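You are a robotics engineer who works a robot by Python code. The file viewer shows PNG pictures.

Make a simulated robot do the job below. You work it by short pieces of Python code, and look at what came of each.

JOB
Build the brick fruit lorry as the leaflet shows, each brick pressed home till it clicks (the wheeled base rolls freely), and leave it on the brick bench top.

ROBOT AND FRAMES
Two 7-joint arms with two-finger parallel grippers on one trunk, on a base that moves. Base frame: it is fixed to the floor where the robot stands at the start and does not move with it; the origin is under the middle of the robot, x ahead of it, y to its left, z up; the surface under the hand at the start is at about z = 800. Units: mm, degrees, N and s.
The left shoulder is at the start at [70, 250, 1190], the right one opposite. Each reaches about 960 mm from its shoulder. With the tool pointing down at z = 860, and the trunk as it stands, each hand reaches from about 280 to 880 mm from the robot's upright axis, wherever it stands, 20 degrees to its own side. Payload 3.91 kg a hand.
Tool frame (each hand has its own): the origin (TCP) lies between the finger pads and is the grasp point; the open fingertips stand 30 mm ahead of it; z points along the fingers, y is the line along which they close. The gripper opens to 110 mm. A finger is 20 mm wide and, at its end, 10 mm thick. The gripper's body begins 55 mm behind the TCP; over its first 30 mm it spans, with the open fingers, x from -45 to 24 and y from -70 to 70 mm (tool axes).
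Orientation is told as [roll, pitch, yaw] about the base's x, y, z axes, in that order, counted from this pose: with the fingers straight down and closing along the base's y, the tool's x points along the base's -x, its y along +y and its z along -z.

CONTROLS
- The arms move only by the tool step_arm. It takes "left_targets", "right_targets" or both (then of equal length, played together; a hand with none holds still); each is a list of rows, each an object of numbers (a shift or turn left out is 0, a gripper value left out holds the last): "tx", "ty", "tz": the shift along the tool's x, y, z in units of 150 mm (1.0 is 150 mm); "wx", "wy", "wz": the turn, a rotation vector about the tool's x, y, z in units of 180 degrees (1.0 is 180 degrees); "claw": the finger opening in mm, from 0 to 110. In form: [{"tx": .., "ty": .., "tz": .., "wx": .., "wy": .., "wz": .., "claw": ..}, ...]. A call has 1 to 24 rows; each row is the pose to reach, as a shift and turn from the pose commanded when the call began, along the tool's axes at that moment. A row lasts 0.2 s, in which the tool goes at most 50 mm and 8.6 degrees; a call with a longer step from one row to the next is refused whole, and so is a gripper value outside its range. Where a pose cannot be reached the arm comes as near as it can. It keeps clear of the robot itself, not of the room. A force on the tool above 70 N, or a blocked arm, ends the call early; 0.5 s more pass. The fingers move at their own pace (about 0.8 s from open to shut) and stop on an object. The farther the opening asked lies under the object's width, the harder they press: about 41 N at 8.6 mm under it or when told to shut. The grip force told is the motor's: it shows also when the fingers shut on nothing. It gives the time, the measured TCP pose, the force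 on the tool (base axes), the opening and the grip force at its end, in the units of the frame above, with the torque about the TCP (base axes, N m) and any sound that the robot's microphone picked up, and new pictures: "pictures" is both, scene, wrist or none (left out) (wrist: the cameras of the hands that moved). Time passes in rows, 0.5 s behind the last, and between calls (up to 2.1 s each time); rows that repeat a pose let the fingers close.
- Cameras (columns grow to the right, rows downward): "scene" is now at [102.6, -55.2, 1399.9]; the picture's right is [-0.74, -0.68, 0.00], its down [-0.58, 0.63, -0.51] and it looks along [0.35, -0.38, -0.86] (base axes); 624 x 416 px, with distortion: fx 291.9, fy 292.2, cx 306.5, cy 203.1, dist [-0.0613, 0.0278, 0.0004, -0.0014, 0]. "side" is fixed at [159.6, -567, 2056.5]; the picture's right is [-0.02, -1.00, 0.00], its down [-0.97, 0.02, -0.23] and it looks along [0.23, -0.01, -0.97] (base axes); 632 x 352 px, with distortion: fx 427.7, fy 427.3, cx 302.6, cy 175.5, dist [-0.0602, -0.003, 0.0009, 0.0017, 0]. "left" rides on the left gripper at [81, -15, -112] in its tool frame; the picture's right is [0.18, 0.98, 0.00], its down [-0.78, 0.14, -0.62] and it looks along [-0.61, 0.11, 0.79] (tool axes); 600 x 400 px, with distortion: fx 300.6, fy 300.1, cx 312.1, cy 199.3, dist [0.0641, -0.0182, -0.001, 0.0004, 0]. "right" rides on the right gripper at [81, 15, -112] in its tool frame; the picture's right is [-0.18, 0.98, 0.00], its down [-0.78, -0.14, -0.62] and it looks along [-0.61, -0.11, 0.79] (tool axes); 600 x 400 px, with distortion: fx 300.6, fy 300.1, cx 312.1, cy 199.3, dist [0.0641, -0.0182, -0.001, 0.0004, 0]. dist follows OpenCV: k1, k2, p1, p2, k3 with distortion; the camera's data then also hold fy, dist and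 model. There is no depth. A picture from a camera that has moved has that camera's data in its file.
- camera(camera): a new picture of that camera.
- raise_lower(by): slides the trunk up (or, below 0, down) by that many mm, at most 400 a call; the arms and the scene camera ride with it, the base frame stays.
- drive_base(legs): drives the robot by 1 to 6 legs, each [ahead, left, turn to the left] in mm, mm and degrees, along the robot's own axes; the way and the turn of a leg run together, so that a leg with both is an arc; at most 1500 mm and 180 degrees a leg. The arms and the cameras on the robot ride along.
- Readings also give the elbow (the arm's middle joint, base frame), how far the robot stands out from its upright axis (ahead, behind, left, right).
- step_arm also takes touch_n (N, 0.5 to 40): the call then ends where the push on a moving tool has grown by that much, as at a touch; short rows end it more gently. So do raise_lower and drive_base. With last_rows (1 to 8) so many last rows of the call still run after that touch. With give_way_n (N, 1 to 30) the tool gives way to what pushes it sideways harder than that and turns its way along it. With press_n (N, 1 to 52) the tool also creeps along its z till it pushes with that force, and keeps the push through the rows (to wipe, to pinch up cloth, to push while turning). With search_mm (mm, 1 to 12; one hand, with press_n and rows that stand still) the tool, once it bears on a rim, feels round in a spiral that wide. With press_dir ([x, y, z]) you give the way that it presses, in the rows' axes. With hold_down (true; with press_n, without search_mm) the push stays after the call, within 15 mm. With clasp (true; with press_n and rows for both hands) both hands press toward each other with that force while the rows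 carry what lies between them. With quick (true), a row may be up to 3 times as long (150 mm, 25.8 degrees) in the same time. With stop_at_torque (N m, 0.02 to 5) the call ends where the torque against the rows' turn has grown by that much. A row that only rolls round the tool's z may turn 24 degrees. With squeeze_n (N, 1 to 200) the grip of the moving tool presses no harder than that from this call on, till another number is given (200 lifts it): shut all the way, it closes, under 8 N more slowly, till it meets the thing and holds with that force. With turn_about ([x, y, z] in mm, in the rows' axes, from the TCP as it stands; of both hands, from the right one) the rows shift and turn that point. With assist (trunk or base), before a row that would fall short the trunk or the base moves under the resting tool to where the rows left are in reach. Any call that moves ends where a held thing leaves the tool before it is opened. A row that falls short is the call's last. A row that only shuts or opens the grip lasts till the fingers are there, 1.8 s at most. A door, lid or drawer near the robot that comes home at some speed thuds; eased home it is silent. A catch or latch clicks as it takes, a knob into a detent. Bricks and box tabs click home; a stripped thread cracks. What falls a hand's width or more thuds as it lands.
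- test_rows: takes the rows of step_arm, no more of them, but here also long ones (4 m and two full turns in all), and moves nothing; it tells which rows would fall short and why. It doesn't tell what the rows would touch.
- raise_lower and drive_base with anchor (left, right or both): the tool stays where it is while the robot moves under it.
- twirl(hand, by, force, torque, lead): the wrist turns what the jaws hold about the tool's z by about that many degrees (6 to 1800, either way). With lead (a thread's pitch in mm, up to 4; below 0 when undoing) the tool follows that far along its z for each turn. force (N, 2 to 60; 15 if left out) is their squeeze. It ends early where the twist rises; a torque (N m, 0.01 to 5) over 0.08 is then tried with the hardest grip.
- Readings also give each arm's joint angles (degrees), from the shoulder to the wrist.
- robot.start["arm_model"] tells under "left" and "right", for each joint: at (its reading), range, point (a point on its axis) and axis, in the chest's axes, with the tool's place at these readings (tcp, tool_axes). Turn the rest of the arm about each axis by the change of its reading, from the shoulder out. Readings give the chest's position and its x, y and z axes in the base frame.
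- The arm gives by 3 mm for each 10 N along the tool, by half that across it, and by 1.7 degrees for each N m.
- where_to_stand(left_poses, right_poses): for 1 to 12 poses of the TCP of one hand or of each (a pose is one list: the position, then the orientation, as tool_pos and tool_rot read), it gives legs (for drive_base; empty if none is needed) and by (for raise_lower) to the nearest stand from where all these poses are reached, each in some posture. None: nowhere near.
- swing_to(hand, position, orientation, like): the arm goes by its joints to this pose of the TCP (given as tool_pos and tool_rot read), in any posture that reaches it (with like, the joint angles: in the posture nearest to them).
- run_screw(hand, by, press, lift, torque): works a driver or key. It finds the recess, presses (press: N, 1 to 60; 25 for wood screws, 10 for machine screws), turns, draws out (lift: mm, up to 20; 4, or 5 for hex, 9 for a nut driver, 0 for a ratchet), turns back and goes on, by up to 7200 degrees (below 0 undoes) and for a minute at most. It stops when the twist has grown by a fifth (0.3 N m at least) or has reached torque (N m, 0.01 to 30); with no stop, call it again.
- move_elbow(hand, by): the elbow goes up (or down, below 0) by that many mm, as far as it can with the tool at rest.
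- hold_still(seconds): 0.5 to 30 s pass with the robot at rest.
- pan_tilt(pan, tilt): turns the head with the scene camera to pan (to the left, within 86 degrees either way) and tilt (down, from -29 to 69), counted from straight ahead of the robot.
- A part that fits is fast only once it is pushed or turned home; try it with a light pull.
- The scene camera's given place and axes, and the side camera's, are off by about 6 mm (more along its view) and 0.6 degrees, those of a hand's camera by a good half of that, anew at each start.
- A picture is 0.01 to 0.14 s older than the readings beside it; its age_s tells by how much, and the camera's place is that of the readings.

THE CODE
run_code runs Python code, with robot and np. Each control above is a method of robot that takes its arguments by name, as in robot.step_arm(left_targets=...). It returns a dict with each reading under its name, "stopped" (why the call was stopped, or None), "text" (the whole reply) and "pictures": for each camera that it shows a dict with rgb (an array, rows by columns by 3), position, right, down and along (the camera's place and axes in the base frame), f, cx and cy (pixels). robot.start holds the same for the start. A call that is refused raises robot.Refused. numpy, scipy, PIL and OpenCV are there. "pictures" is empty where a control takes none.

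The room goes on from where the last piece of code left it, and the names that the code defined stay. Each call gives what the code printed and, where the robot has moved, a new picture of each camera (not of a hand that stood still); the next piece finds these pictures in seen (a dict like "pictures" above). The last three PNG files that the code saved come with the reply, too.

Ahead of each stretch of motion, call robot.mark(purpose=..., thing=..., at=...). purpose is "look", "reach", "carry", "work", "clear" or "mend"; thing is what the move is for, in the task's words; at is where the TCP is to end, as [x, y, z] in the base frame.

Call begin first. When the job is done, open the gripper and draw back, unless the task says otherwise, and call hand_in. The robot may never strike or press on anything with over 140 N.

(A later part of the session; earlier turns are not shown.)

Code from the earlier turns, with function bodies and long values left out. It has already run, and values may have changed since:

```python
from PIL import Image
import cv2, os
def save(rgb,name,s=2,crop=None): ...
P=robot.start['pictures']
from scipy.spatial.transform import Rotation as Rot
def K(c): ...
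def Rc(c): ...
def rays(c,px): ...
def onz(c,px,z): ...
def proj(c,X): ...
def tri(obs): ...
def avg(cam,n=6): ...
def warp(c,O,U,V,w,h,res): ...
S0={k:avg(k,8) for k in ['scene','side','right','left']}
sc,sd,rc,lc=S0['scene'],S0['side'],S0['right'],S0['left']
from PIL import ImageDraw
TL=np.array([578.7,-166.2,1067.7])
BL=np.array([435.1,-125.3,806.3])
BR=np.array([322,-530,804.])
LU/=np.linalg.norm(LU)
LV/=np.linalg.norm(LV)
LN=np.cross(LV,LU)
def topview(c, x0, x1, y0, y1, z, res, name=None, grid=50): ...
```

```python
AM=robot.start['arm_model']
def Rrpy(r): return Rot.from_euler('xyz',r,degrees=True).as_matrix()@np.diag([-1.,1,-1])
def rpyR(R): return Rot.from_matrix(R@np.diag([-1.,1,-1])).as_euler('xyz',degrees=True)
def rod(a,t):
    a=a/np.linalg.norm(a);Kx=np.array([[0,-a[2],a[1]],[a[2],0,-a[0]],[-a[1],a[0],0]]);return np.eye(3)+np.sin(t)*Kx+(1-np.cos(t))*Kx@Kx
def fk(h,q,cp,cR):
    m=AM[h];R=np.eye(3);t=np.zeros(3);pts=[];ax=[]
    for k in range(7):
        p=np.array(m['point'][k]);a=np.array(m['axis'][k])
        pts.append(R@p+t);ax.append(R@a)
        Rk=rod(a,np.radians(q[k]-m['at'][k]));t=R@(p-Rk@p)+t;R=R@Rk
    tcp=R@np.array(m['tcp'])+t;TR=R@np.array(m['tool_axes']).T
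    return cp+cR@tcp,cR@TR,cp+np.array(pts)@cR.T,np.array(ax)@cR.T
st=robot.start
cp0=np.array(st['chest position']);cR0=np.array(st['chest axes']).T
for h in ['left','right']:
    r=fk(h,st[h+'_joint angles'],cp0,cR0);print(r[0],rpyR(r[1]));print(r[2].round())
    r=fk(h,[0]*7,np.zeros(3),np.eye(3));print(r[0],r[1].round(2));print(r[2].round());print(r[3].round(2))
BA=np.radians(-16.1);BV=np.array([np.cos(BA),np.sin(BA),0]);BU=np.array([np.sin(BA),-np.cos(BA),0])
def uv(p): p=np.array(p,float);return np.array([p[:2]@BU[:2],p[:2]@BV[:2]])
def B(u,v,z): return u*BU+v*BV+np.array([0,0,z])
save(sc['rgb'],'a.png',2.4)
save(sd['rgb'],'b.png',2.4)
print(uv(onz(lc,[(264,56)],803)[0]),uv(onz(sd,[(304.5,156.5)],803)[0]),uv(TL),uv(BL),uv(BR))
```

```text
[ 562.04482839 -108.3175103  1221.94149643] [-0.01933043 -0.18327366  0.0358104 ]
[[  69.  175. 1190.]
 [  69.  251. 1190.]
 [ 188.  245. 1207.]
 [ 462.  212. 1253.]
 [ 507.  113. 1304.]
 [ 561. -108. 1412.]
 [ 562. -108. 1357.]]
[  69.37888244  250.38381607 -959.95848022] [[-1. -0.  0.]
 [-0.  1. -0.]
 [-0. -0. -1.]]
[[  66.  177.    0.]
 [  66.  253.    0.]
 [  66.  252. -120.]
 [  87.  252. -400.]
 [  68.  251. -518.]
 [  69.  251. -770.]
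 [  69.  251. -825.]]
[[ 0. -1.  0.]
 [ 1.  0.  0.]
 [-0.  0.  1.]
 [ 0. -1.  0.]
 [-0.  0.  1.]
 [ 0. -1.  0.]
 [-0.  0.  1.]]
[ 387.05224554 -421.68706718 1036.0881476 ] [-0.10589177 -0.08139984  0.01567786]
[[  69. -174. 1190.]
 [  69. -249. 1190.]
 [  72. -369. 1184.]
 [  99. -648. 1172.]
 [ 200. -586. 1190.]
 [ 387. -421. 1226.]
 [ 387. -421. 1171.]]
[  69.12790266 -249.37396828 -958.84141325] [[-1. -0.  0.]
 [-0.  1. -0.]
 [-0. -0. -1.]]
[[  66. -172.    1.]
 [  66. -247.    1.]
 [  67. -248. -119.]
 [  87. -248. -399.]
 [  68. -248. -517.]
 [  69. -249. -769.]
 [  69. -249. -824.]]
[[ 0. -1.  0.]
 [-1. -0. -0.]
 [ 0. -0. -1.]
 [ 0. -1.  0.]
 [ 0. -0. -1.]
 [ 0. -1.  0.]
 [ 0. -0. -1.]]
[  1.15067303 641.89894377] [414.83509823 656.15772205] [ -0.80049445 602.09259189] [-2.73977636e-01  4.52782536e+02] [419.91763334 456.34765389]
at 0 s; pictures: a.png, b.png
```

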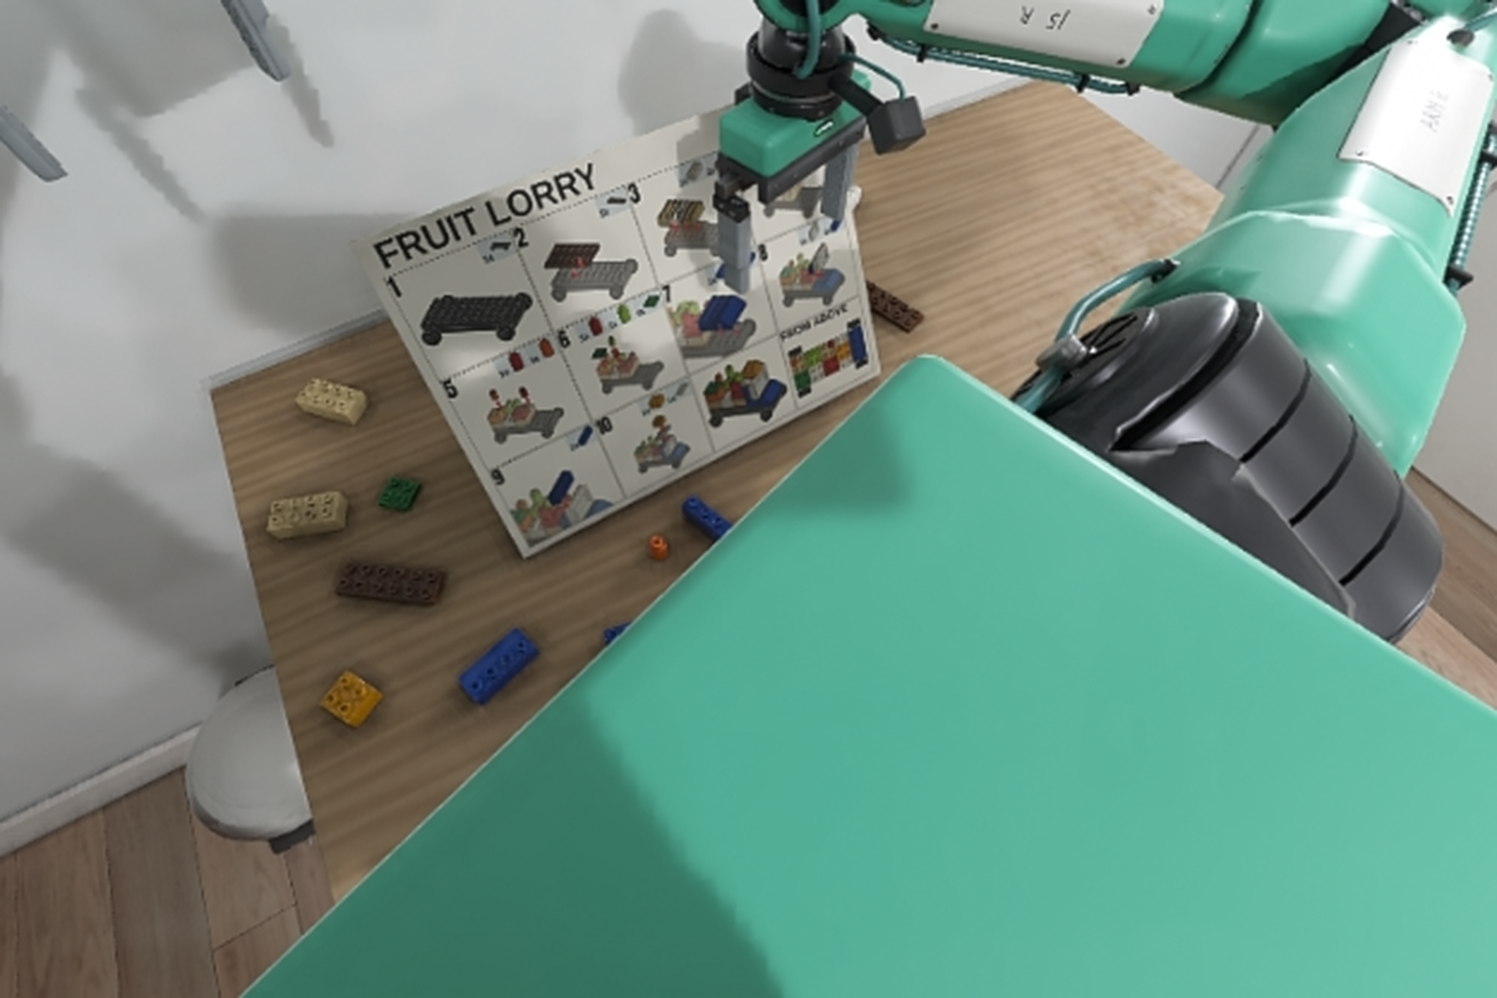

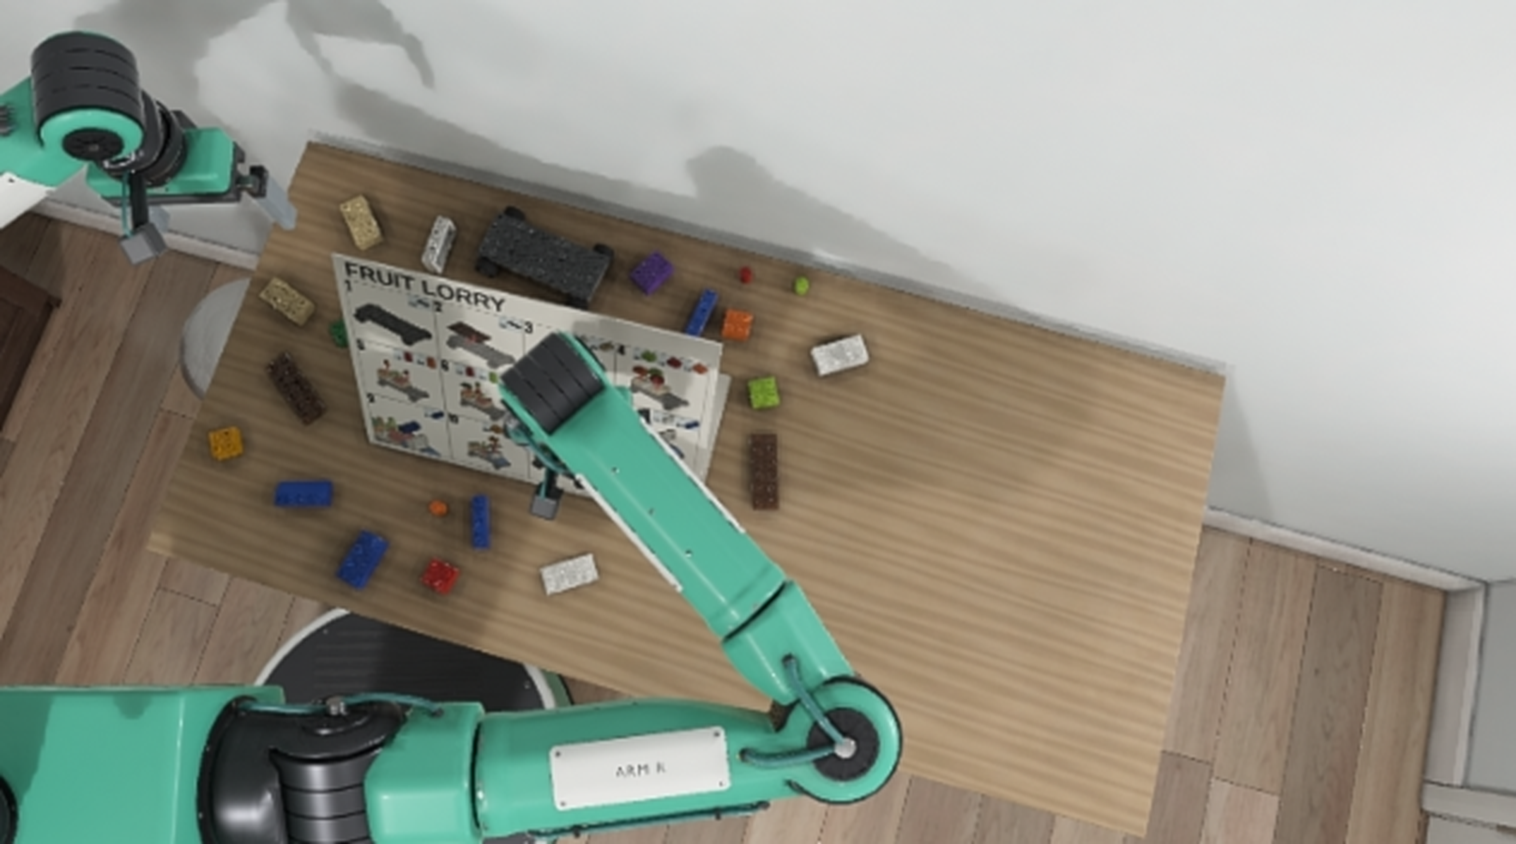

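```python
from scipy.optimize import least_squares
def toolR(yaw): return Rrpy([0,0,yaw])
# ideal analytic IK by swivel
def ik_all(h,p,R,cp,cR,n=72):
    sg=1 if h=='left' else -1
    S=np.array([66,250.*sg,0]);W=cR.T@(np.array(p)-190*R[:,2]-cp);Rt=cR.T@R
    d=W-S;D=np.linalg.norm(d)
    a=np.hypot(400,20);b=np.hypot(370,20);off=np.arctan2(20,400)+np.arctan2(20,370)
    if D>=a+b-0.5 or D<50: return []
    q4=np.pi-np.arccos((a*a+b*b-D*D)/(2*a*b))+off
    w0=np.array([20,0,-400.])+rod(np.array([0,-1.,0]),q4)@np.array([-20,0,-370.])
    e0=np.array([20,0,-400.])
    def frame(x,y):
        x=x/np.linalg.norm(x);y=y-x*(x@y);y/=np.linalg.norm(y);return np.c_[x,y,np.cross(x,y)]
    F0=frame(w0,e0);out=[]
    dn=d/D;up=np.array([0,0,1.])-dn*dn[2];up/=np.linalg.norm(up);side=np.cross(up,dn)*sg
    for ph in np.arange(n)*360/n:   # 0 = elbow up, 90 = outward, 180= down
        e=up*np.cos(np.radians(ph))+side*np.sin(np.radians(ph))
        R3=frame(d,e)@F0.T
        A=Rot.from_matrix(R3).as_euler('YXZ',degrees=True)
        for A_ in (A,np.array([A[0]+180,180-A[1],A[2]+180])):
            q1,q2,q3=-A_[0],sg*A_[1],sg*A_[2]
            R4=R3@rod(np.array([0,-1.,0]),q4);Rw=R4.T@Rt@np.diag([-1.,1,-1])
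            Bz=Rot.from_matrix(Rw).as_euler('ZYZ',degrees=True)
            for B_ in (Bz,np.array([Bz[0]+180,-Bz[1],Bz[2]+180])):
                q=np.array([q1,q2,q3,np.degrees(q4),sg*B_[0],-B_[1],sg*B_[2]]);q=(q+180)%360-180
                rg=np.array(AM[h]['range']);mg=np.minimum(q-rg[:,0],rg[:,1]-q).min()
                if mg>0: out.append(dict(ph=ph,q=q,mg=mg,S=cp+cR@S,E=cp+cR@(S+R3@e0),W=cp+cR@W))
    return out
import warnings;warnings.filterwarnings('ignore')
LP=np.array([B(u,453+149*t,804+264*t) for u in np.linspace(0,420,43) for t in np.linspace(0,1,16)])
def segd(P,a,b):
    ab=b-a;t=np.clip((P-a)@ab/(ab@ab),0,1);return np.linalg.norm(P-a-t[:,None]*ab,axis=1).min()
def clr(s): return min(segd(LP,s['E'],s['W']),segd(LP,s['S'],s['E']))
def stand(u,v,hd,z):
    return B(u,v,z),rod(np.array([0,0,1.]),np.radians(hd))
for h in ['left','right']:
    L=ik_all(h,st[h+'_tool_pos'],Rrpy(st[h+'_tool_rot']),cp0,cR0,360)
    if L:
        s=min(L,key=lambda s:np.abs(s['q']-st[h+'_joint angles']).max());print(s['ph'],s['q'].round(),st[h+'_joint angles'],s['E'].round(),clr(s))
def best(h,p,yaws,S,mg=6):
    out=[]
    for y in yaws:
        L=[s for s in ik_all(h,p,toolR(y),*S) if s['mg']>mg]
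        if L:
            s=max(L,key=clr);out.append((y,s['ph'],round(clr(s)),s['q'].round().astype(int).tolist()))
    return out
for S,nm in [((cp0,cR0),'now'),((cp0+[0,0,100],cR0),'now+100'),((cp0+[0,0,200],cR0),'now+200'),(stand(220,30,-16,1290),'220,30'),(stand(220,80,-16,1340),'220,80'),(stand(100,60,-16,1340),'100,60')]:
    for h in ['left','right']:
        print(nm,h,best(h,B(135,748,845),[65,-115],S))
```

```text
105.0 [  98.   -3.  -66.   70.   90. -115.   75.] [97.9, -3.0, -65.4, 71.5, 89.9, -115.3, 76.2] [ 462.  208. 1255.] 332.68485288572896
99.0 [  25.   84.  -16.  129.  -88.  100. -139.] [25.1, 86.6, -16.9, 129.9, -87.2, 98.3, -138.7] [ 105. -649. 1157.] 188.5493750665472
now left []
now right [(65, np.float64(50.0), 73, [102, 34, -138, 75, 114, -55, -37]), (-115, np.float64(50.0), 73, [102, 34, -138, 75, 114, -55, 143])]
now+100 left []
now+100 right [(65, np.float64(45.0), 87, [91, 30, -140, 66, 116, -47, -40]), (-115, np.float64(45.0), 87, [91, 30, -140, 66, 116, -47, 140])]
now+200 left []
now+200 right [(65, np.float64(45.0), 88, [78, 25, -136, 51, 118, -44, -46]), (-115, np.float64(45.0), 88, [78, 25, -136, 51, 118, -44, 134])]
220,30 left [(65, np.float64(45.0), 69, [86, 2, -138, 48, 124, -53, 117]), (-115, np.float64(45.0), 69, [86, 2, -138, 48, 124, -53, -63])]
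220,30 right []
220,80 left [(65, np.float64(45.0), 92, [84, 4, -140, 57, 118, -46, 126]), (-115, np.float64(45.0), 92, [84, 4, -140, 57, 118, -46, -54])]
220,80 right [(65, np.float64(50.0), 67, [75, -17, -138, 31, 123, -57, -37]), (-115, np.float64(50.0), 67, [75, -17, -138, 31, 123, -57, 143])]
100,60 left [(65, np.float64(50.0), 66, [76, -12, -137, 33, 122, -56, 122]), (-115, np.float64(50.0), 66, [76, -12, -137, 33, 122, -56, -58])]
100,60 right [(65, np.float64(45.0), 80, [81, -3, -140, 46, 123, -50, -40]), (-115, np.float64(45.0), 80, [81, -3, -140, 46, 123, -50, 140])]
at 0 s; pictures: none, as the robot has not moved
```

```python
for dz in [50,100,150,200,250]:
    for z in [850,950]:
        L=[s for s in ik_all('right',B(135,748,z),toolR(-117),cp0+[0,0,dz],cR0,36) if s['q'][5]>0]
        print(dz,z,[(int(s['ph']),int(clr(s)),int(s['mg'])) for s in L if s['ph']<130])
topview(lc,560,860,-560,-40,828,0.4,'a.png')
topview(sd,560,860,-560,-40,828,0.4,'b.png')
```

```text
50 850 [(40, 89, 0), (50, 81, 10), (60, 71, 21), (70, 58, 34), (80, 41, 45), (90, 23, 39), (100, 4, 33), (110, 5, 27), (120, 4, 22)]
50 950 [(50, 146, 7), (60, 139, 19), (70, 129, 31), (80, 115, 38), (90, 96, 31), (100, 76, 25), (110, 55, 19), (120, 37, 13)]
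100 850 [(40, 92, 1), (50, 86, 12), (60, 76, 23), (70, 64, 35), (80, 50, 48), (90, 34, 42), (100, 17, 37), (110, 1, 32), (120, 5, 27)]
100 950 [(50, 150, 9), (60, 144, 20), (70, 136, 32), (80, 123, 41), (90, 107, 35), (100, 89, 29), (110, 70, 23), (120, 53, 17)]
150 850 [(40, 94, 3), (50, 88, 14), (60, 80, 25), (70, 70, 36), (80, 57, 49), (90, 44, 46), (100, 29, 41), (110, 15, 37), (120, 2, 32)]
150 950 [(40, 156, 0), (50, 153, 10), (60, 148, 21), (70, 141, 34), (80, 130, 45), (90, 117, 39), (100, 101, 33), (110, 85, 27), (120, 69, 22)]
200 850 [(40, 94, 5), (50, 88, 16), (60, 82, 27), (70, 73, 38), (80, 63, 49), (90, 52, 49), (100, 40, 46), (110, 29, 42), (120, 19, 34)]
200 950 [(40, 157, 1), (50, 155, 12), (60, 151, 23), (70, 145, 35), (80, 136, 48), (90, 125, 42), (100, 112, 37), (110, 98, 32), (120, 85, 27)]
250 850 [(40, 90, 7), (50, 86, 18), (60, 81, 28), (70, 74, 38), (80, 67, 38), (90, 59, 38), (100, 51, 38), (110, 43, 38), (120, 35, 34)]
250 950 [(40, 158, 3), (50, 156, 14), (60, 152, 25), (70, 147, 36), (80, 140, 49), (90, 132, 46), (100, 121, 41), (110, 110, 37), (120, 100, 32)]
at 0 s; pictures: a.png, b.png
```

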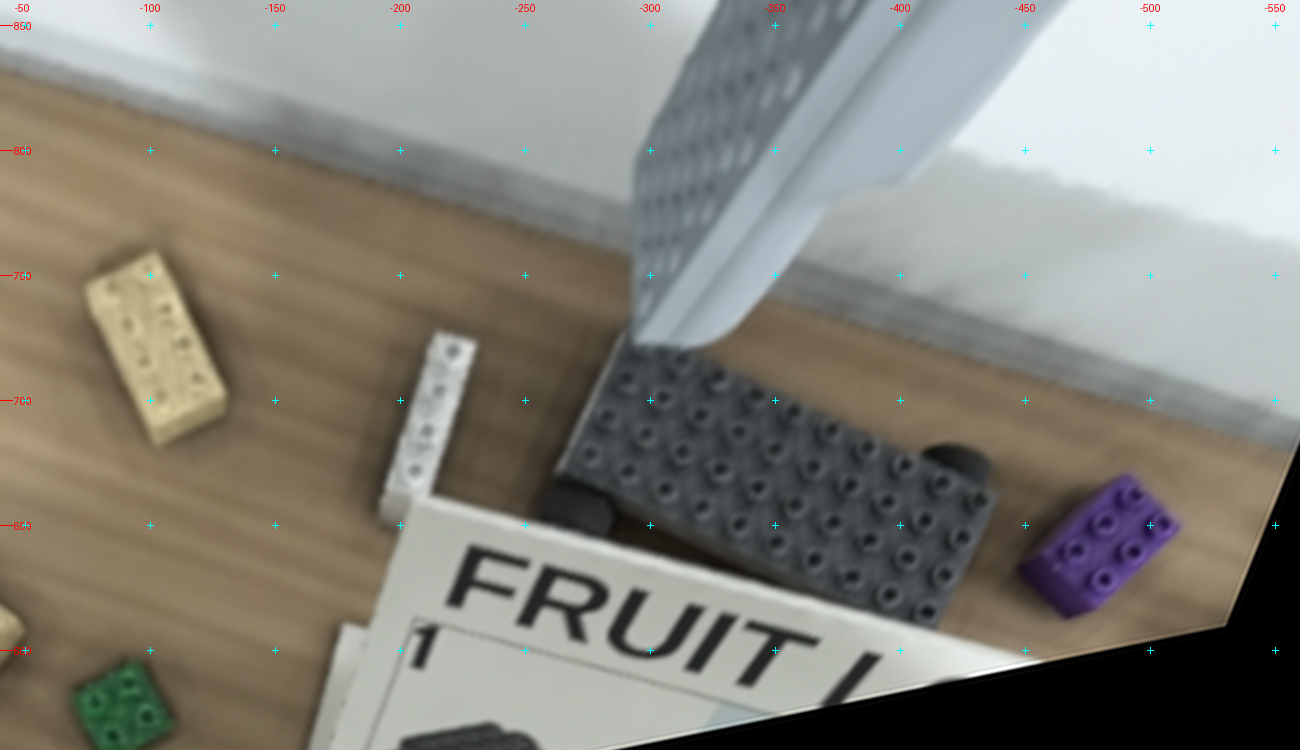

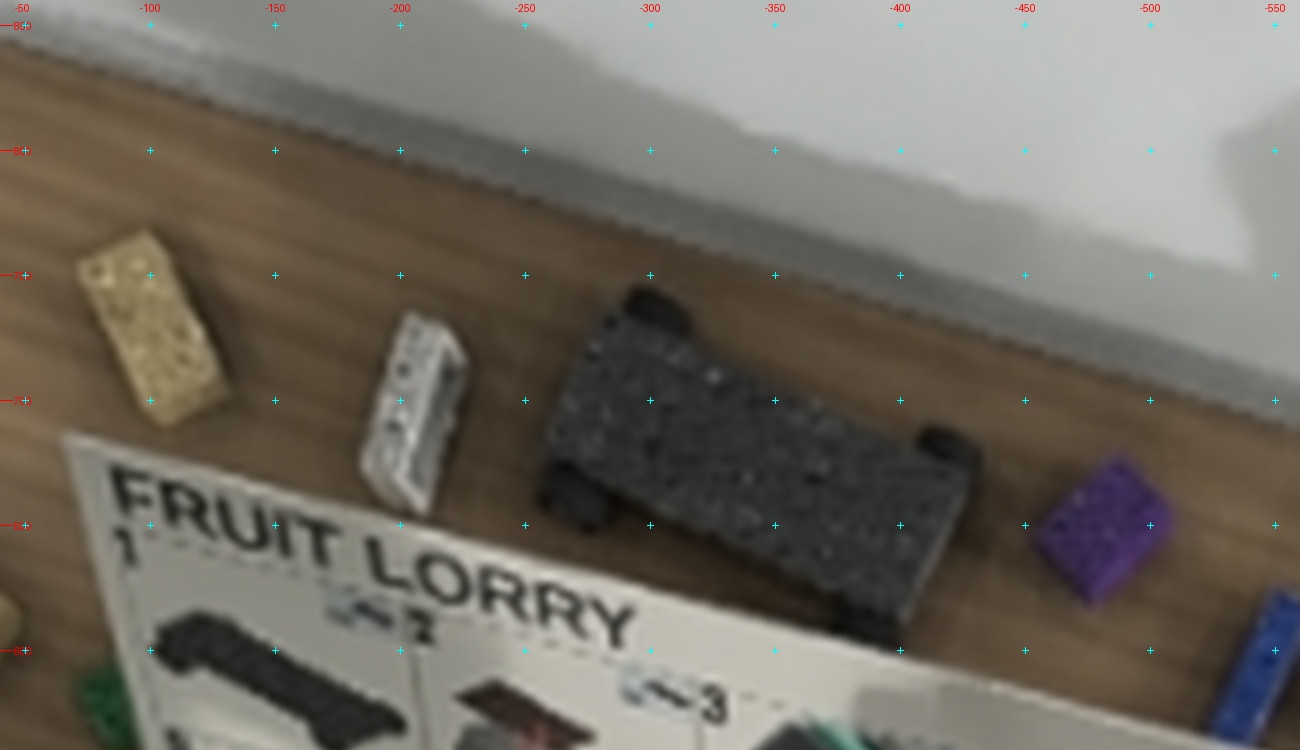

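```python
from scipy.spatial.transform import Slerp
ST=dict(robot.start)
LOG=[]
def upd(r,quiet=False):
    global ST
    ST={**ST,**{k:v for k,v in r.items() if k!='pictures'}}
    if r.get('stopped'): print('STOPPED:',r['stopped'])
    return r
def pose(h): return np.array(ST[h+'_tool_pos'],float),Rrpy(ST[h+'_tool_rot'])
def show(h):
    print(h,ST[h+'_tool_pos'],ST[h+'_tool_rot'],'F',ST[h+'_contact_force'],'w',ST[h+'_width'],'g',ST[h+'_grasp_force'],'q',ST[h+'_joint angles'],'el',ST[h+'_elbow'],'chest',ST['chest position'],'t',ST['time_s'])
def snap(cam,n=4):
    c=avg(cam,n)
    if cam in('left','right'): c['tp'],c['tR']=pose(cam); c['hand']=cam; c['w']=ST[cam+'_width']
    LOG.append(c); c['id']=len(LOG)-1
    return c
robot.mark(purpose='reach',thing='wheeled base',at=[668,-347,850])
r=upd(robot.raise_lower(by=170));print(r['text'])
c=snap('right',6);c1=snap('scene',6);c2=snap('left',6)
Image.fromarray(warp(c,TL-5*LU-5*LV,LU,LV,432,312,0.26)).save('a.png')
Image.fromarray(warp(c1,TL-5*LU-5*LV,LU,LV,432,312,0.35)).save('b.png')
```

```text
time_s: 2.7
left_tool_pos: [567.5, -111.7, 1388.6]
left_tool_rot: [0.1, 0.1, 0.0]
left_contact_force: [-0.1, 0.5, -0.6]
left_wrist_torque: [-0.01, -0.01, -0.03]
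left_width: 110.2
left_grasp_force: 0.0
left_joint angles: [97.7, -2.9, -65.4, 71.7, 89.8, -115.3, 76.2]
left_elbow: [461.7, 211.0, 1420.3]
right_tool_pos: [392.7, -425.4, 1202.7]
right_tool_rot: [0.1, 0.2, -0.1]
right_contact_force: [0.0, 0.1, 0.1]
right_wrist_torque: [-0.02, -0.02, 0.02]
right_width: 110.1
right_grasp_force: 0.0
right_joint angles: [23.8, 86.5, -15.8, 129.8, -87.3, 98.2, -138.8]
right_elbow: [101.3, -648.9, 1339.2]
trunk travel left (down, up): [-795.0, 145.0]
robot x, y, heading: [2.8, 0.7, -0.1]
stands out: [616.0, 290.0, 310.0, 728.0]
chest position: [4.4, -1.9, 1360.2]
chest axes: [[1.0, 0.0, -0.0036], [0.0, 1.0, 0.0022], [0.0036, -0.0022, 1.0]]
head pan, tilt: [-47.4, 59.0]
at 3 s; pictures: scene, right, left, side, a.png, b.png
```

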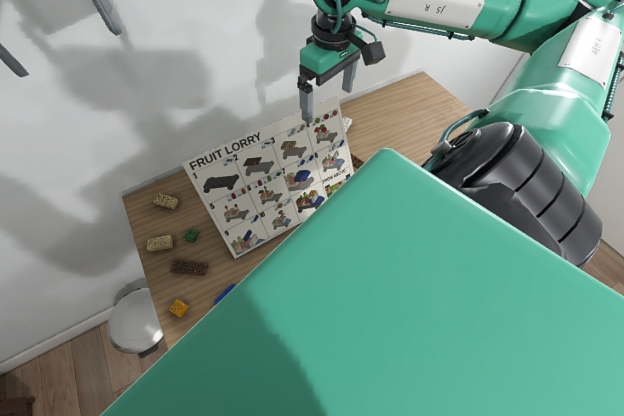

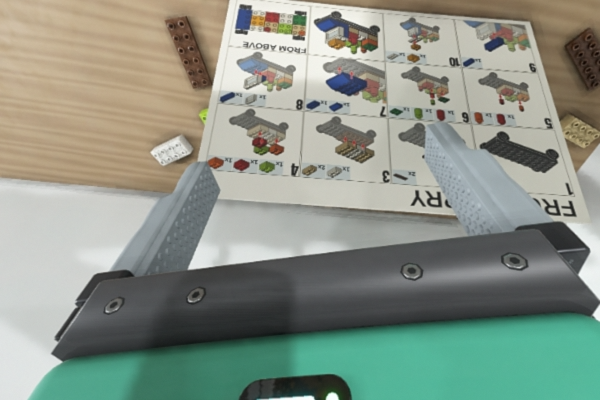

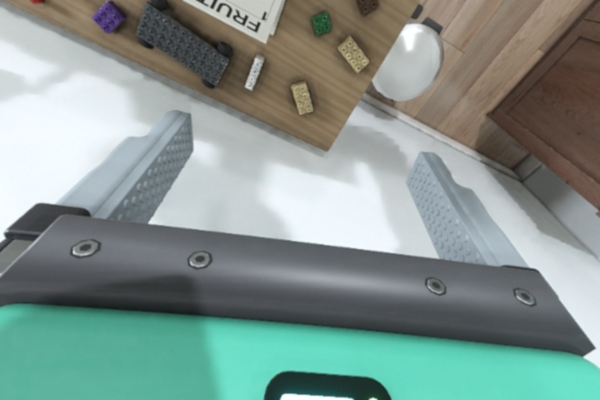

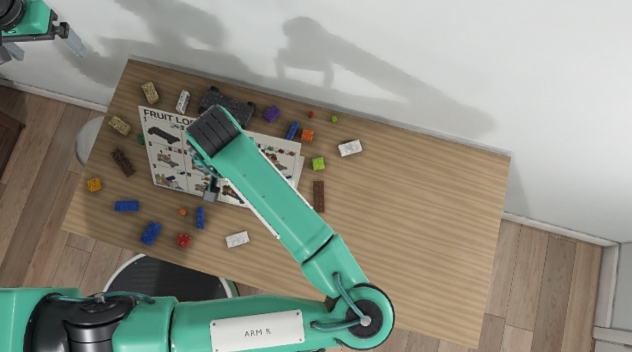

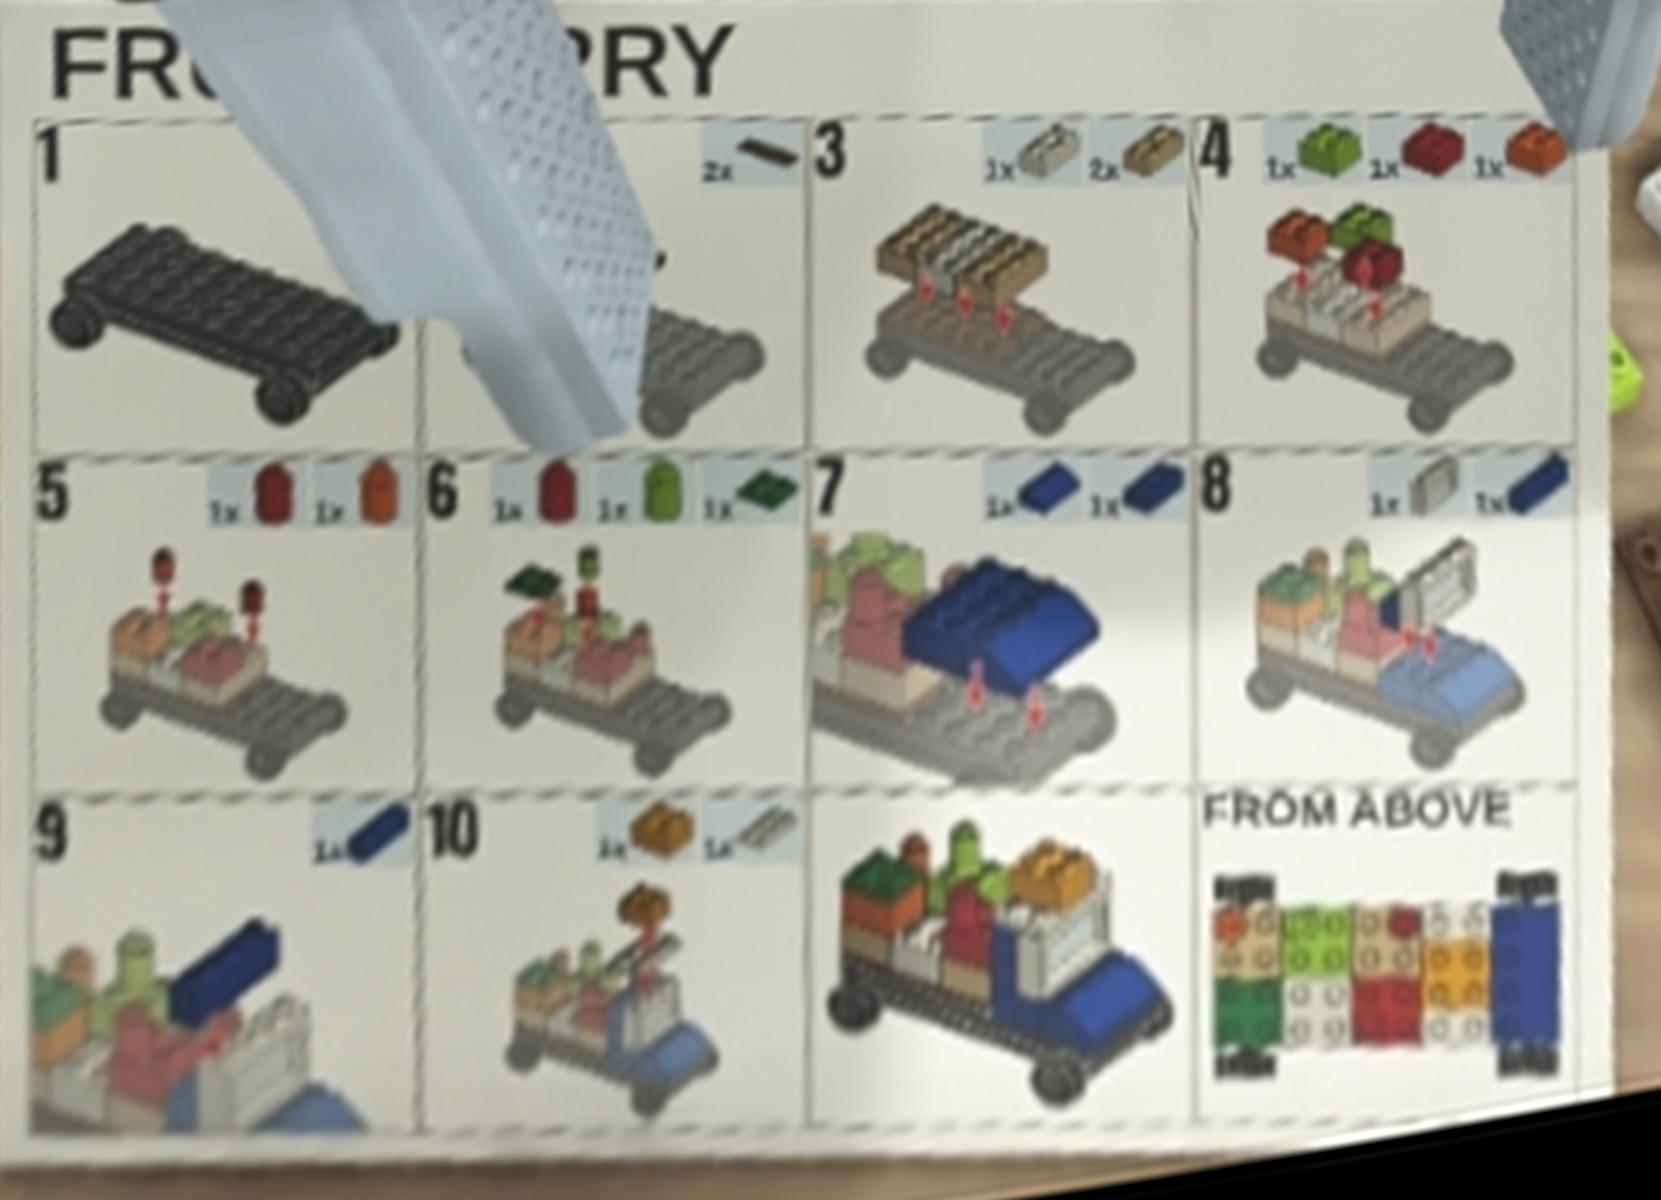

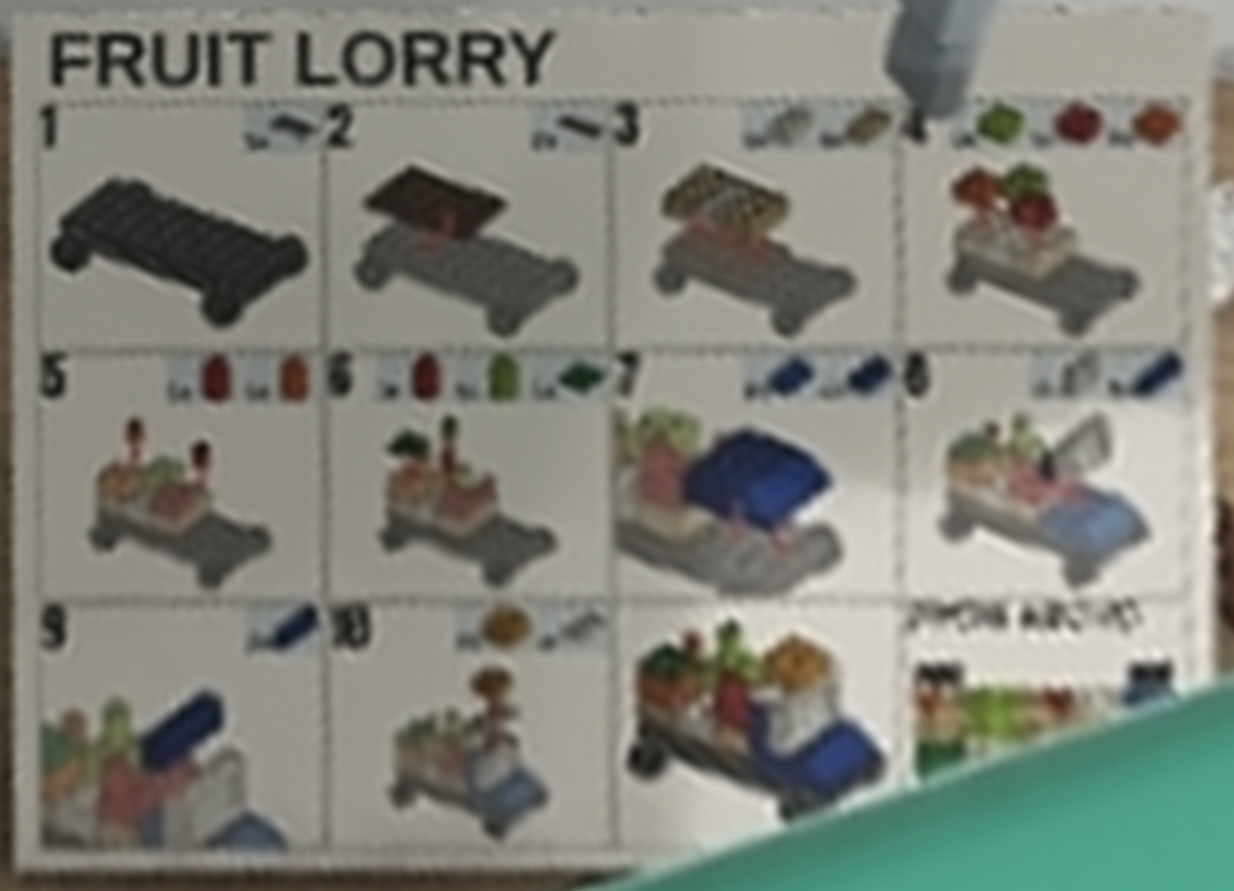

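```python
def chest(): return np.array(ST['chest position'],float),np.array(ST['chest axes'],float).T
def mkrow(p0,R0,p,R,claw=None):
    t=R0.T@(np.array(p)-p0)/150;w=Rot.from_matrix(R0.T@R).as_rotvec()/np.pi
    d=dict(tx=float(t[0]),ty=float(t[1]),tz=float(t[2]),wx=float(w[0]),wy=float(w[1]),wz=float(w[2]))
    if claw is not None: d['claw']=float(claw)
    return d
def dense(keys,blend):
    # keys: list of (p,R); corners rounded by quadratic Bezier
    P=[np.array(k[0],float) for k in keys];n=len(P)
    seg=[np.linalg.norm(P[i+1]-P[i]) for i in range(n-1)]
    sl=Slerp(np.arange(n),Rot.from_matrix([k[1] for k in keys]))
    T=np.linspace(0,n-1,200*(n-1)+1);X=np.array([np.interp(T,np.arange(n),[p[a] for p in P]) for a in range(3)]).T
    for i in range(1,n-1):
        b=blend[i-1] if hasattr(blend,'__len__') else blend
        b0=min(b,seg[i-1]*0.5);b1=min(b,seg[i]*0.5)
        if b0<1e-3 or b1<1e-3: continue
        t0=i-b0/seg[i-1];t1=i+b1/seg[i]
        A=P[i]+(P[i-1]-P[i])*b0/seg[i-1];C=P[i]+(P[i+1]-P[i])*b1/seg[i]
        m=(T>t0)&(T<t1);s=np.interp(T[m],[t0,i,t1],[0,.5,1])[:,None]
        X[m]=(1-s)**2*A+2*s*(1-s)*P[i]+s*s*C
    return T,X,sl(T)
def plan(h,keys,blend=50,v=44,w=8.0,start=None,n=None,ease=(2,2.5)):
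    p0,R0=start or pose(h)
    T,X,Rs=dense([(p0,R0)]+list(keys),blend)
    ds=np.maximum(np.linalg.norm(np.diff(X,axis=0),axis=1)/v,np.degrees((Rs[:-1].inv()*Rs[1:]).magnitude())/w)+1e-9
    s=np.r_[0,np.cumsum(ds)];L=s[-1]
    N=n or max(2,int(np.ceil(L+(ease[0]+ease[1])/2-0.5))) 
    while True:
        k=np.arange(N)+0.5;vel=np.minimum(1,np.minimum((k+0.25)/ease[0],(N-k+0.1)/ease[1]));vel*=L/vel.sum()
        if vel.max()<=1.03 or n: break
        N+=1
    t=np.interp(np.cumsum(vel),s,T);t[-1]=T[-1]
    Xs=np.array([np.interp(t,T,X[:,a]) for a in range(3)]).T
    return list(zip(Xs,Slerp(T,Rs)(t).as_matrix()))
def run(paths,claw={},ref={},**kw):
    # paths: {hand:[(p,R)...]}; long paths are split in calls
    N=max(len(v) for v in paths.values());paths={h:v+[v[-1]]*(N-len(v)) for h,v in paths.items()}
    nc=int(np.ceil(N/24));cut=np.linspace(0,N,nc+1).round().astype(int);base={h:ref.get(h) or pose(h) for h in paths}
    for a,b in zip(cut[:-1],cut[1:]):
        args={}
        for h,v in paths.items():
            cl=claw.get(h);rows=[]
            for i in range(a,b):
                c=None if cl is None else (cl[min(i,len(cl)-1)] if hasattr(cl,'__len__') else cl)
                rows.append(mkrow(*base[h],*v[i],c))
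            args[h+'_targets']=rows;base[h]=v[b-1]
        r=upd(robot.step_arm(**args,**kw))
        if r.get('stopped'): break
    extra=[l for l in r['text'].split('\n') if not any(l.startswith(k) for k in('left_','right_','time_s','trunk travel','robot x','stands out','chest ','head pan','at '))]
    if extra: print(extra)
    for h in paths: show(h)
    return r
def test(h,path):
    p0,R0=pose(h);idx=np.unique(np.linspace(0,len(path)-1,min(24,len(path))).round().astype(int))
    r=robot.test_rows(**{h+'_targets':[mkrow(p0,R0,*path[i]) for i in idx]});print(r['text']);return r
print(uv(onz(c2,[(37,1)],812)[0]))
tp=np.array([666,-346,1150.])
pth=plan('right',[(tp,toolR(-114.8))]);print(len(pth));test('right',pth)
L=[s for s in ik_all('right',tp,toolR(-114.8),*chest(),72) if s['q'][5]>0]
for s in L[:14]: print(s['ph'],s['q'].round(),s['E'].round(),round(s['mg']))
q1=[s for s in L if s['ph']==55][0]['q'];q0=np.array(ST['right_joint angles'])
for t in np.linspace(0,1,9):
    f=fk('right',q0+(q1-q0)*t,*chest());print(f[0].round(),uv(f[0]).round(),rpyR(f[1]).round())
```

```text
[411.01355755 790.54068561]
17
every row is in reach
45.0 [-59. 145.  32.  83. -55.  59. -40.] [ 366. -471. 1518.] 2
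50.0 [ 119.   37. -142.   83.  -60.   62.  -38.] [ 363. -484. 1503.] 5
50.0 [-61. 143.  38.  83. -60.  62. -38.] [ 363. -484. 1503.] 4
55.0 [ 117.   40. -137.   83.  -64.   65.  -36.] [ 361. -497. 1486.] 10
55.0 [-63. 140.  43.  83. -64.  65. -36.] [ 361. -497. 1486.] 3
60.0 [ 114.   42. -131.   83.  -69.   69.  -34.] [ 358. -508. 1469.] 16
65.0 [ 110.   44. -125.   83.  -73.   72.  -33.] [ 356. -517. 1450.] 22
70.0 [ 106.   45. -118.   83.  -77.   75.  -32.] [ 355. -525. 1431.] 29
75.0 [ 102.   47. -112.   83.  -80.   78.  -32.] [ 353. -531. 1411.] 35
80.0 [  98.   48. -104.   83.  -84.   82.  -31.] [ 352. -535. 1390.] 33
85.0 [ 93.  48. -97.  83. -88.  85. -31.] [ 350. -538. 1370.] 30
90.0 [ 88.  49. -90.  83. -91.  89. -31.] [ 350. -539. 1349.] 26
95.0 [ 83.  48. -82.  83. -95.  92. -31.] [ 349. -538. 1328.] 23
100.0 [ 79.  48. -75.  83. -99.  96. -31.] [ 349. -535. 1307.] 19
[ 389. -422. 1205.] [298. 491.] [ 0.  0. -0.]
[ 417. -396. 1174.] [265. 511.] [  9.   5. -14.]
[ 448. -361. 1148.] [223. 531.] [ 13.  13. -26.]
[ 479. -324. 1127.] [178. 550.] [ 11.  20. -38.]
[ 510. -291. 1112.] [138. 571.] [  5.  24. -51.]
[ 542. -270. 1102.] [110. 596.] [ -2.  23. -66.]
[ 578. -270. 1100.] [ 99. 630.] [ -8.  17. -82.]
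[ 620. -294. 1113.] [110. 677.] [ -7.   8. -97.]
[ 667. -344. 1153.] [145. 736.] [   0.   -0. -115.]
at 3 s; pictures: scene, side
```

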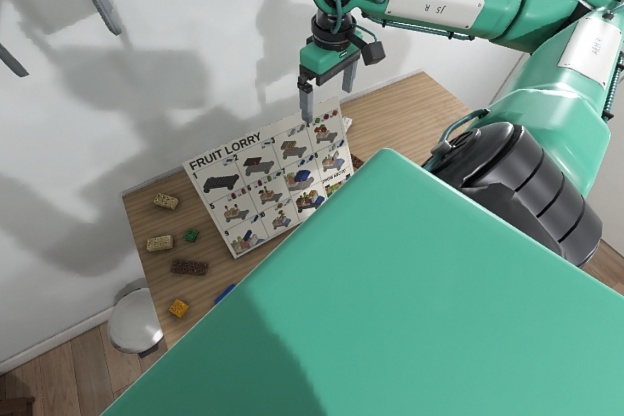

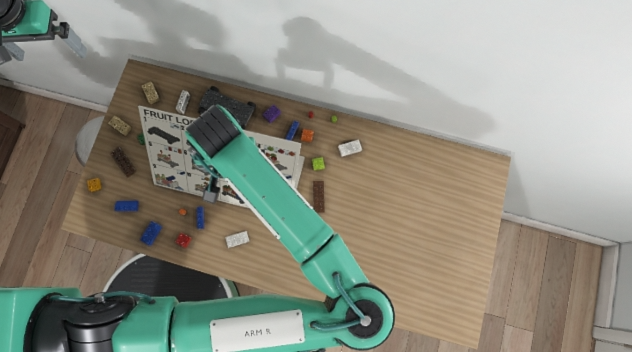

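```python
Rb=toolR(-114.8)
pth=plan('right',[(np.array([660,-347,1165.]),toolR(-98)),(np.array([664,-346,1040.]),Rb)],blend=60)
print(len(pth),[ (uv(p)[1].round(),p[2].round()) for p,R in pth])
r=run({'right':pth},claw={'right':88})
c=snap('right')
def ph_now(h):
    p,R=pose(h);L=ik_all(h,p,R,*chest(),360);s=min(L,key=lambda s:np.abs(s['q']-ST[h+'_joint angles']).max());return s['ph'],round(clr(s))
print(ph_now('right'))
save(c['rgb'],'a.png',2.5,(0,0,600,260))
```

```text
17 [(np.float64(502.0), np.float64(1202.0)), (np.float64(519.0), np.float64(1199.0)), (np.float64(538.0), np.float64(1196.0)), (np.float64(557.0), np.float64(1193.0)), (np.float64(576.0), np.float64(1190.0)), (np.float64(594.0), np.float64(1187.0)), (np.float64(613.0), np.float64(1184.0)), (np.float64(632.0), np.float64(1181.0)), (np.float64(651.0), np.float64(1178.0)), (np.float64(670.0), np.float64(1175.0)), (np.float64(688.0), np.float64(1171.0)), (np.float64(704.0), np.float64(1165.0)), (np.float64(716.0), np.float64(1155.0)), (np.float64(731.0), np.float64(1121.0)), (np.float64(733.0), np.float64(1078.0)), (np.float64(734.0), np.float64(1050.0)), (np.float64(734.0), np.float64(1040.0))]
["right joints allow a turn about the tool's z of: [220.0, -140.0]"]
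right [662.3, -343.3, 1041.5] [0.0, -0.1, -114.8] F [-0.5, 0.8, -0.7] w 87.7 g 0.1 q [60.8, 44.9, -62.1, 82.3, -111.2, 93.2, -33.4] el [329.2, -521.6, 1220.9] chest [7.2, -2.0, 1356.8] t 6.6
(np.float64(108.0), 157)
at 7 s; pictures: scene, right, side, a.png
```

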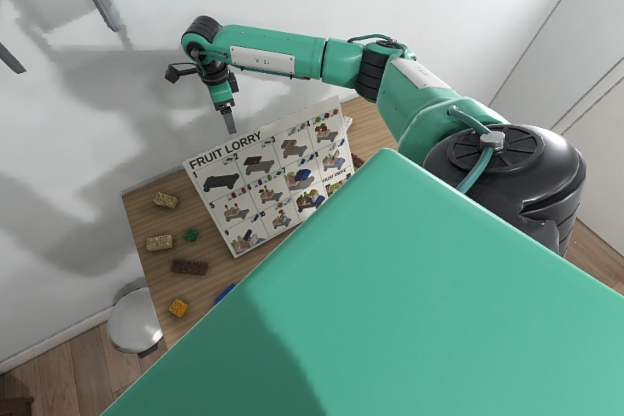

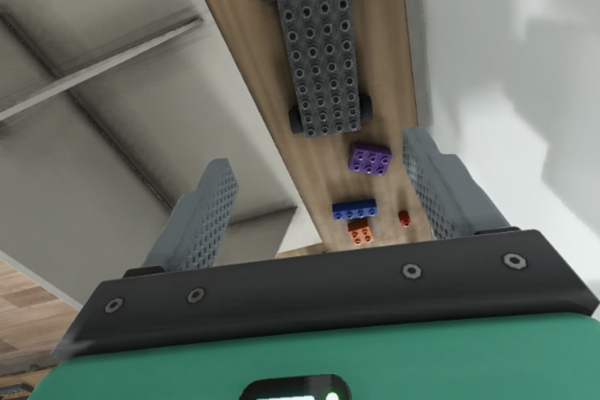

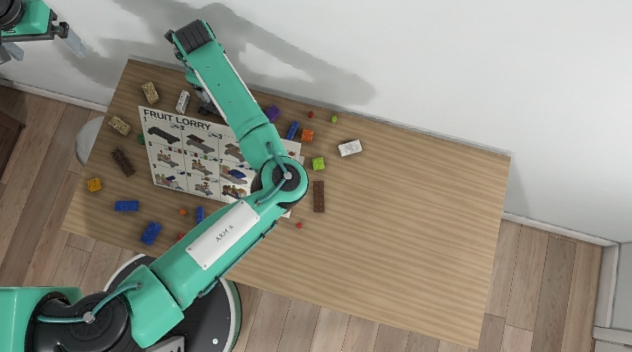

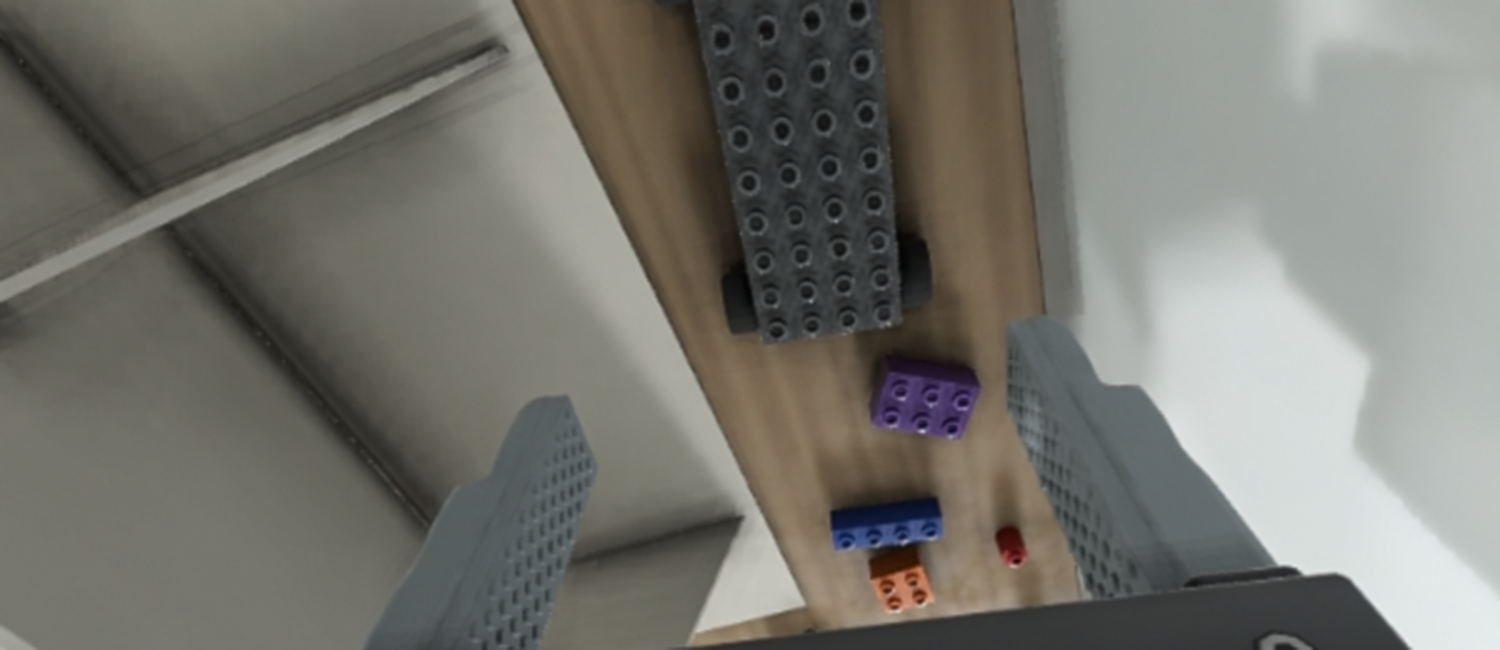

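```python
cA=c
r=upd(robot.move_elbow(hand='right',by=200));show('right');print(ph_now('right'))
r=robot.camera(camera='right');print(r.keys());print(r['text'])
pts=np.array([(778,330),(813,324),(849,319),(884,314),(772,297),(808,291),(845,285),(881,279),(764,261),(802,255),(840,249),(878,242),(757,223),(796,216),(835,209),(874,202),(749,182),(789,175),(830,167),(870,159),(741,137),(782,130),(824,122),(866,114),(732,90),(775,82),(818,73),(862,65),(722,39),(767,30),(812,20),(857,11)],float)
pts=(pts+.5)/2.5-.5
G=np.array([((4.5-i)*16,(j-1.5)*16,0) for i in range(8) for j in range(4)])
def Rz(a): return rod(np.array([0,0,1.]),np.radians(a))
f=lambda x:(proj(cA,G@Rz(x[3]).T+x[:3])-pts).ravel()
s=least_squares(f,[668,-347,835,-114.8]);print(s.x,np.abs(s.fun).max(),s.fun.std())
print(cA['position'],cA['tp'],cA['tR'].T@(cA['position']-cA['tp']),Rc(cA)@cA['tR'])
print(uv(onz(seen['side'],[(298.5,225)],812)[0]))
```

```text
right [661.7, -343.6, 1042.4] [0.0, 0.0, -114.8] F [0.5, -0.7, 0.4] w 87.7 g 0.0 q [103.3, 40.9, -131.7, 82.1, -73.7, 59.4, -32.1] el [372.7, -500.8, 1419.6] chest [6.5, -2.5, 1359.1] t 8.8
(np.float64(58.0), 209)
dict_keys(['stopped', 'text', 'taken', 'pictures'])
taken
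[ 675.65146576 -342.78738924  839.09535377 -115.18153557] 0.447571654843955 0.17703354194271229
[ 710.3 -276.4 1153.6] [ 662.3 -343.3 1041.5] [  80.6682388    15.51197465 -112.24096352] [[-1.78636294e-01  9.83915175e-01  5.13333673e-05]
 [-7.76495784e-01 -1.40945892e-01 -6.14156783e-01]
 [-6.04270943e-01 -1.09750552e-01  7.89184037e-01]]
[451.47349434 448.74571939]
at 9 s; pictures: scene, side
```

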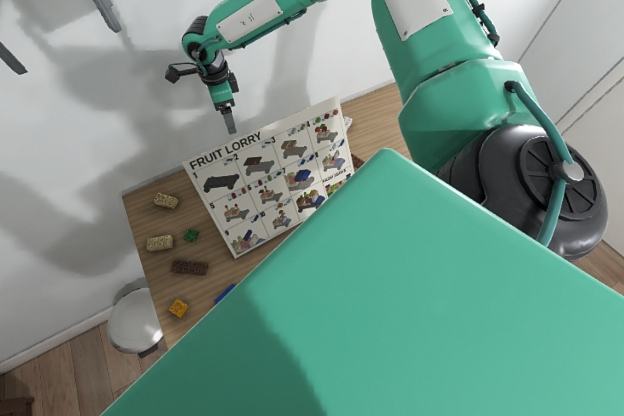

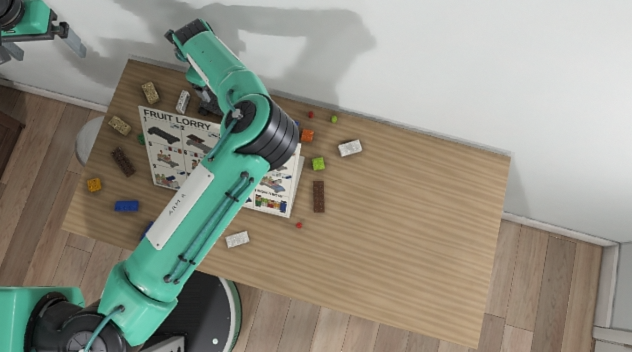

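```python
Rb=toolR(-115.2)
r=run({'right':plan('right',[(np.array([673,-344,925.]),Rb)],v=35)})
print(ph_now('right'))
cB=snap('right')
save(cB['rgb'],'a.png',3,(100,0,560,260))
save(snap('scene')['rgb'],'b.png',4,(130,0,430,200))
```

```text
["right joints allow a turn about the tool's z of: [210.0, -130.0]"]
right [673.3, -345.6, 925.2] [0.0, 0.0, -114.8] F [0.8, 0.4, 0.6] w 87.7 g 0.0 q [85.2, 37.6, -123.2, 70.0, -80.5, 54.7, -34.6] el [395.1, -480.9, 1328.9] chest [6.5, -2.5, 1366.5] t 10.9
(np.float64(61.0), 130)
at 11 s; pictures: scene, right, side, a.png, b.png
```

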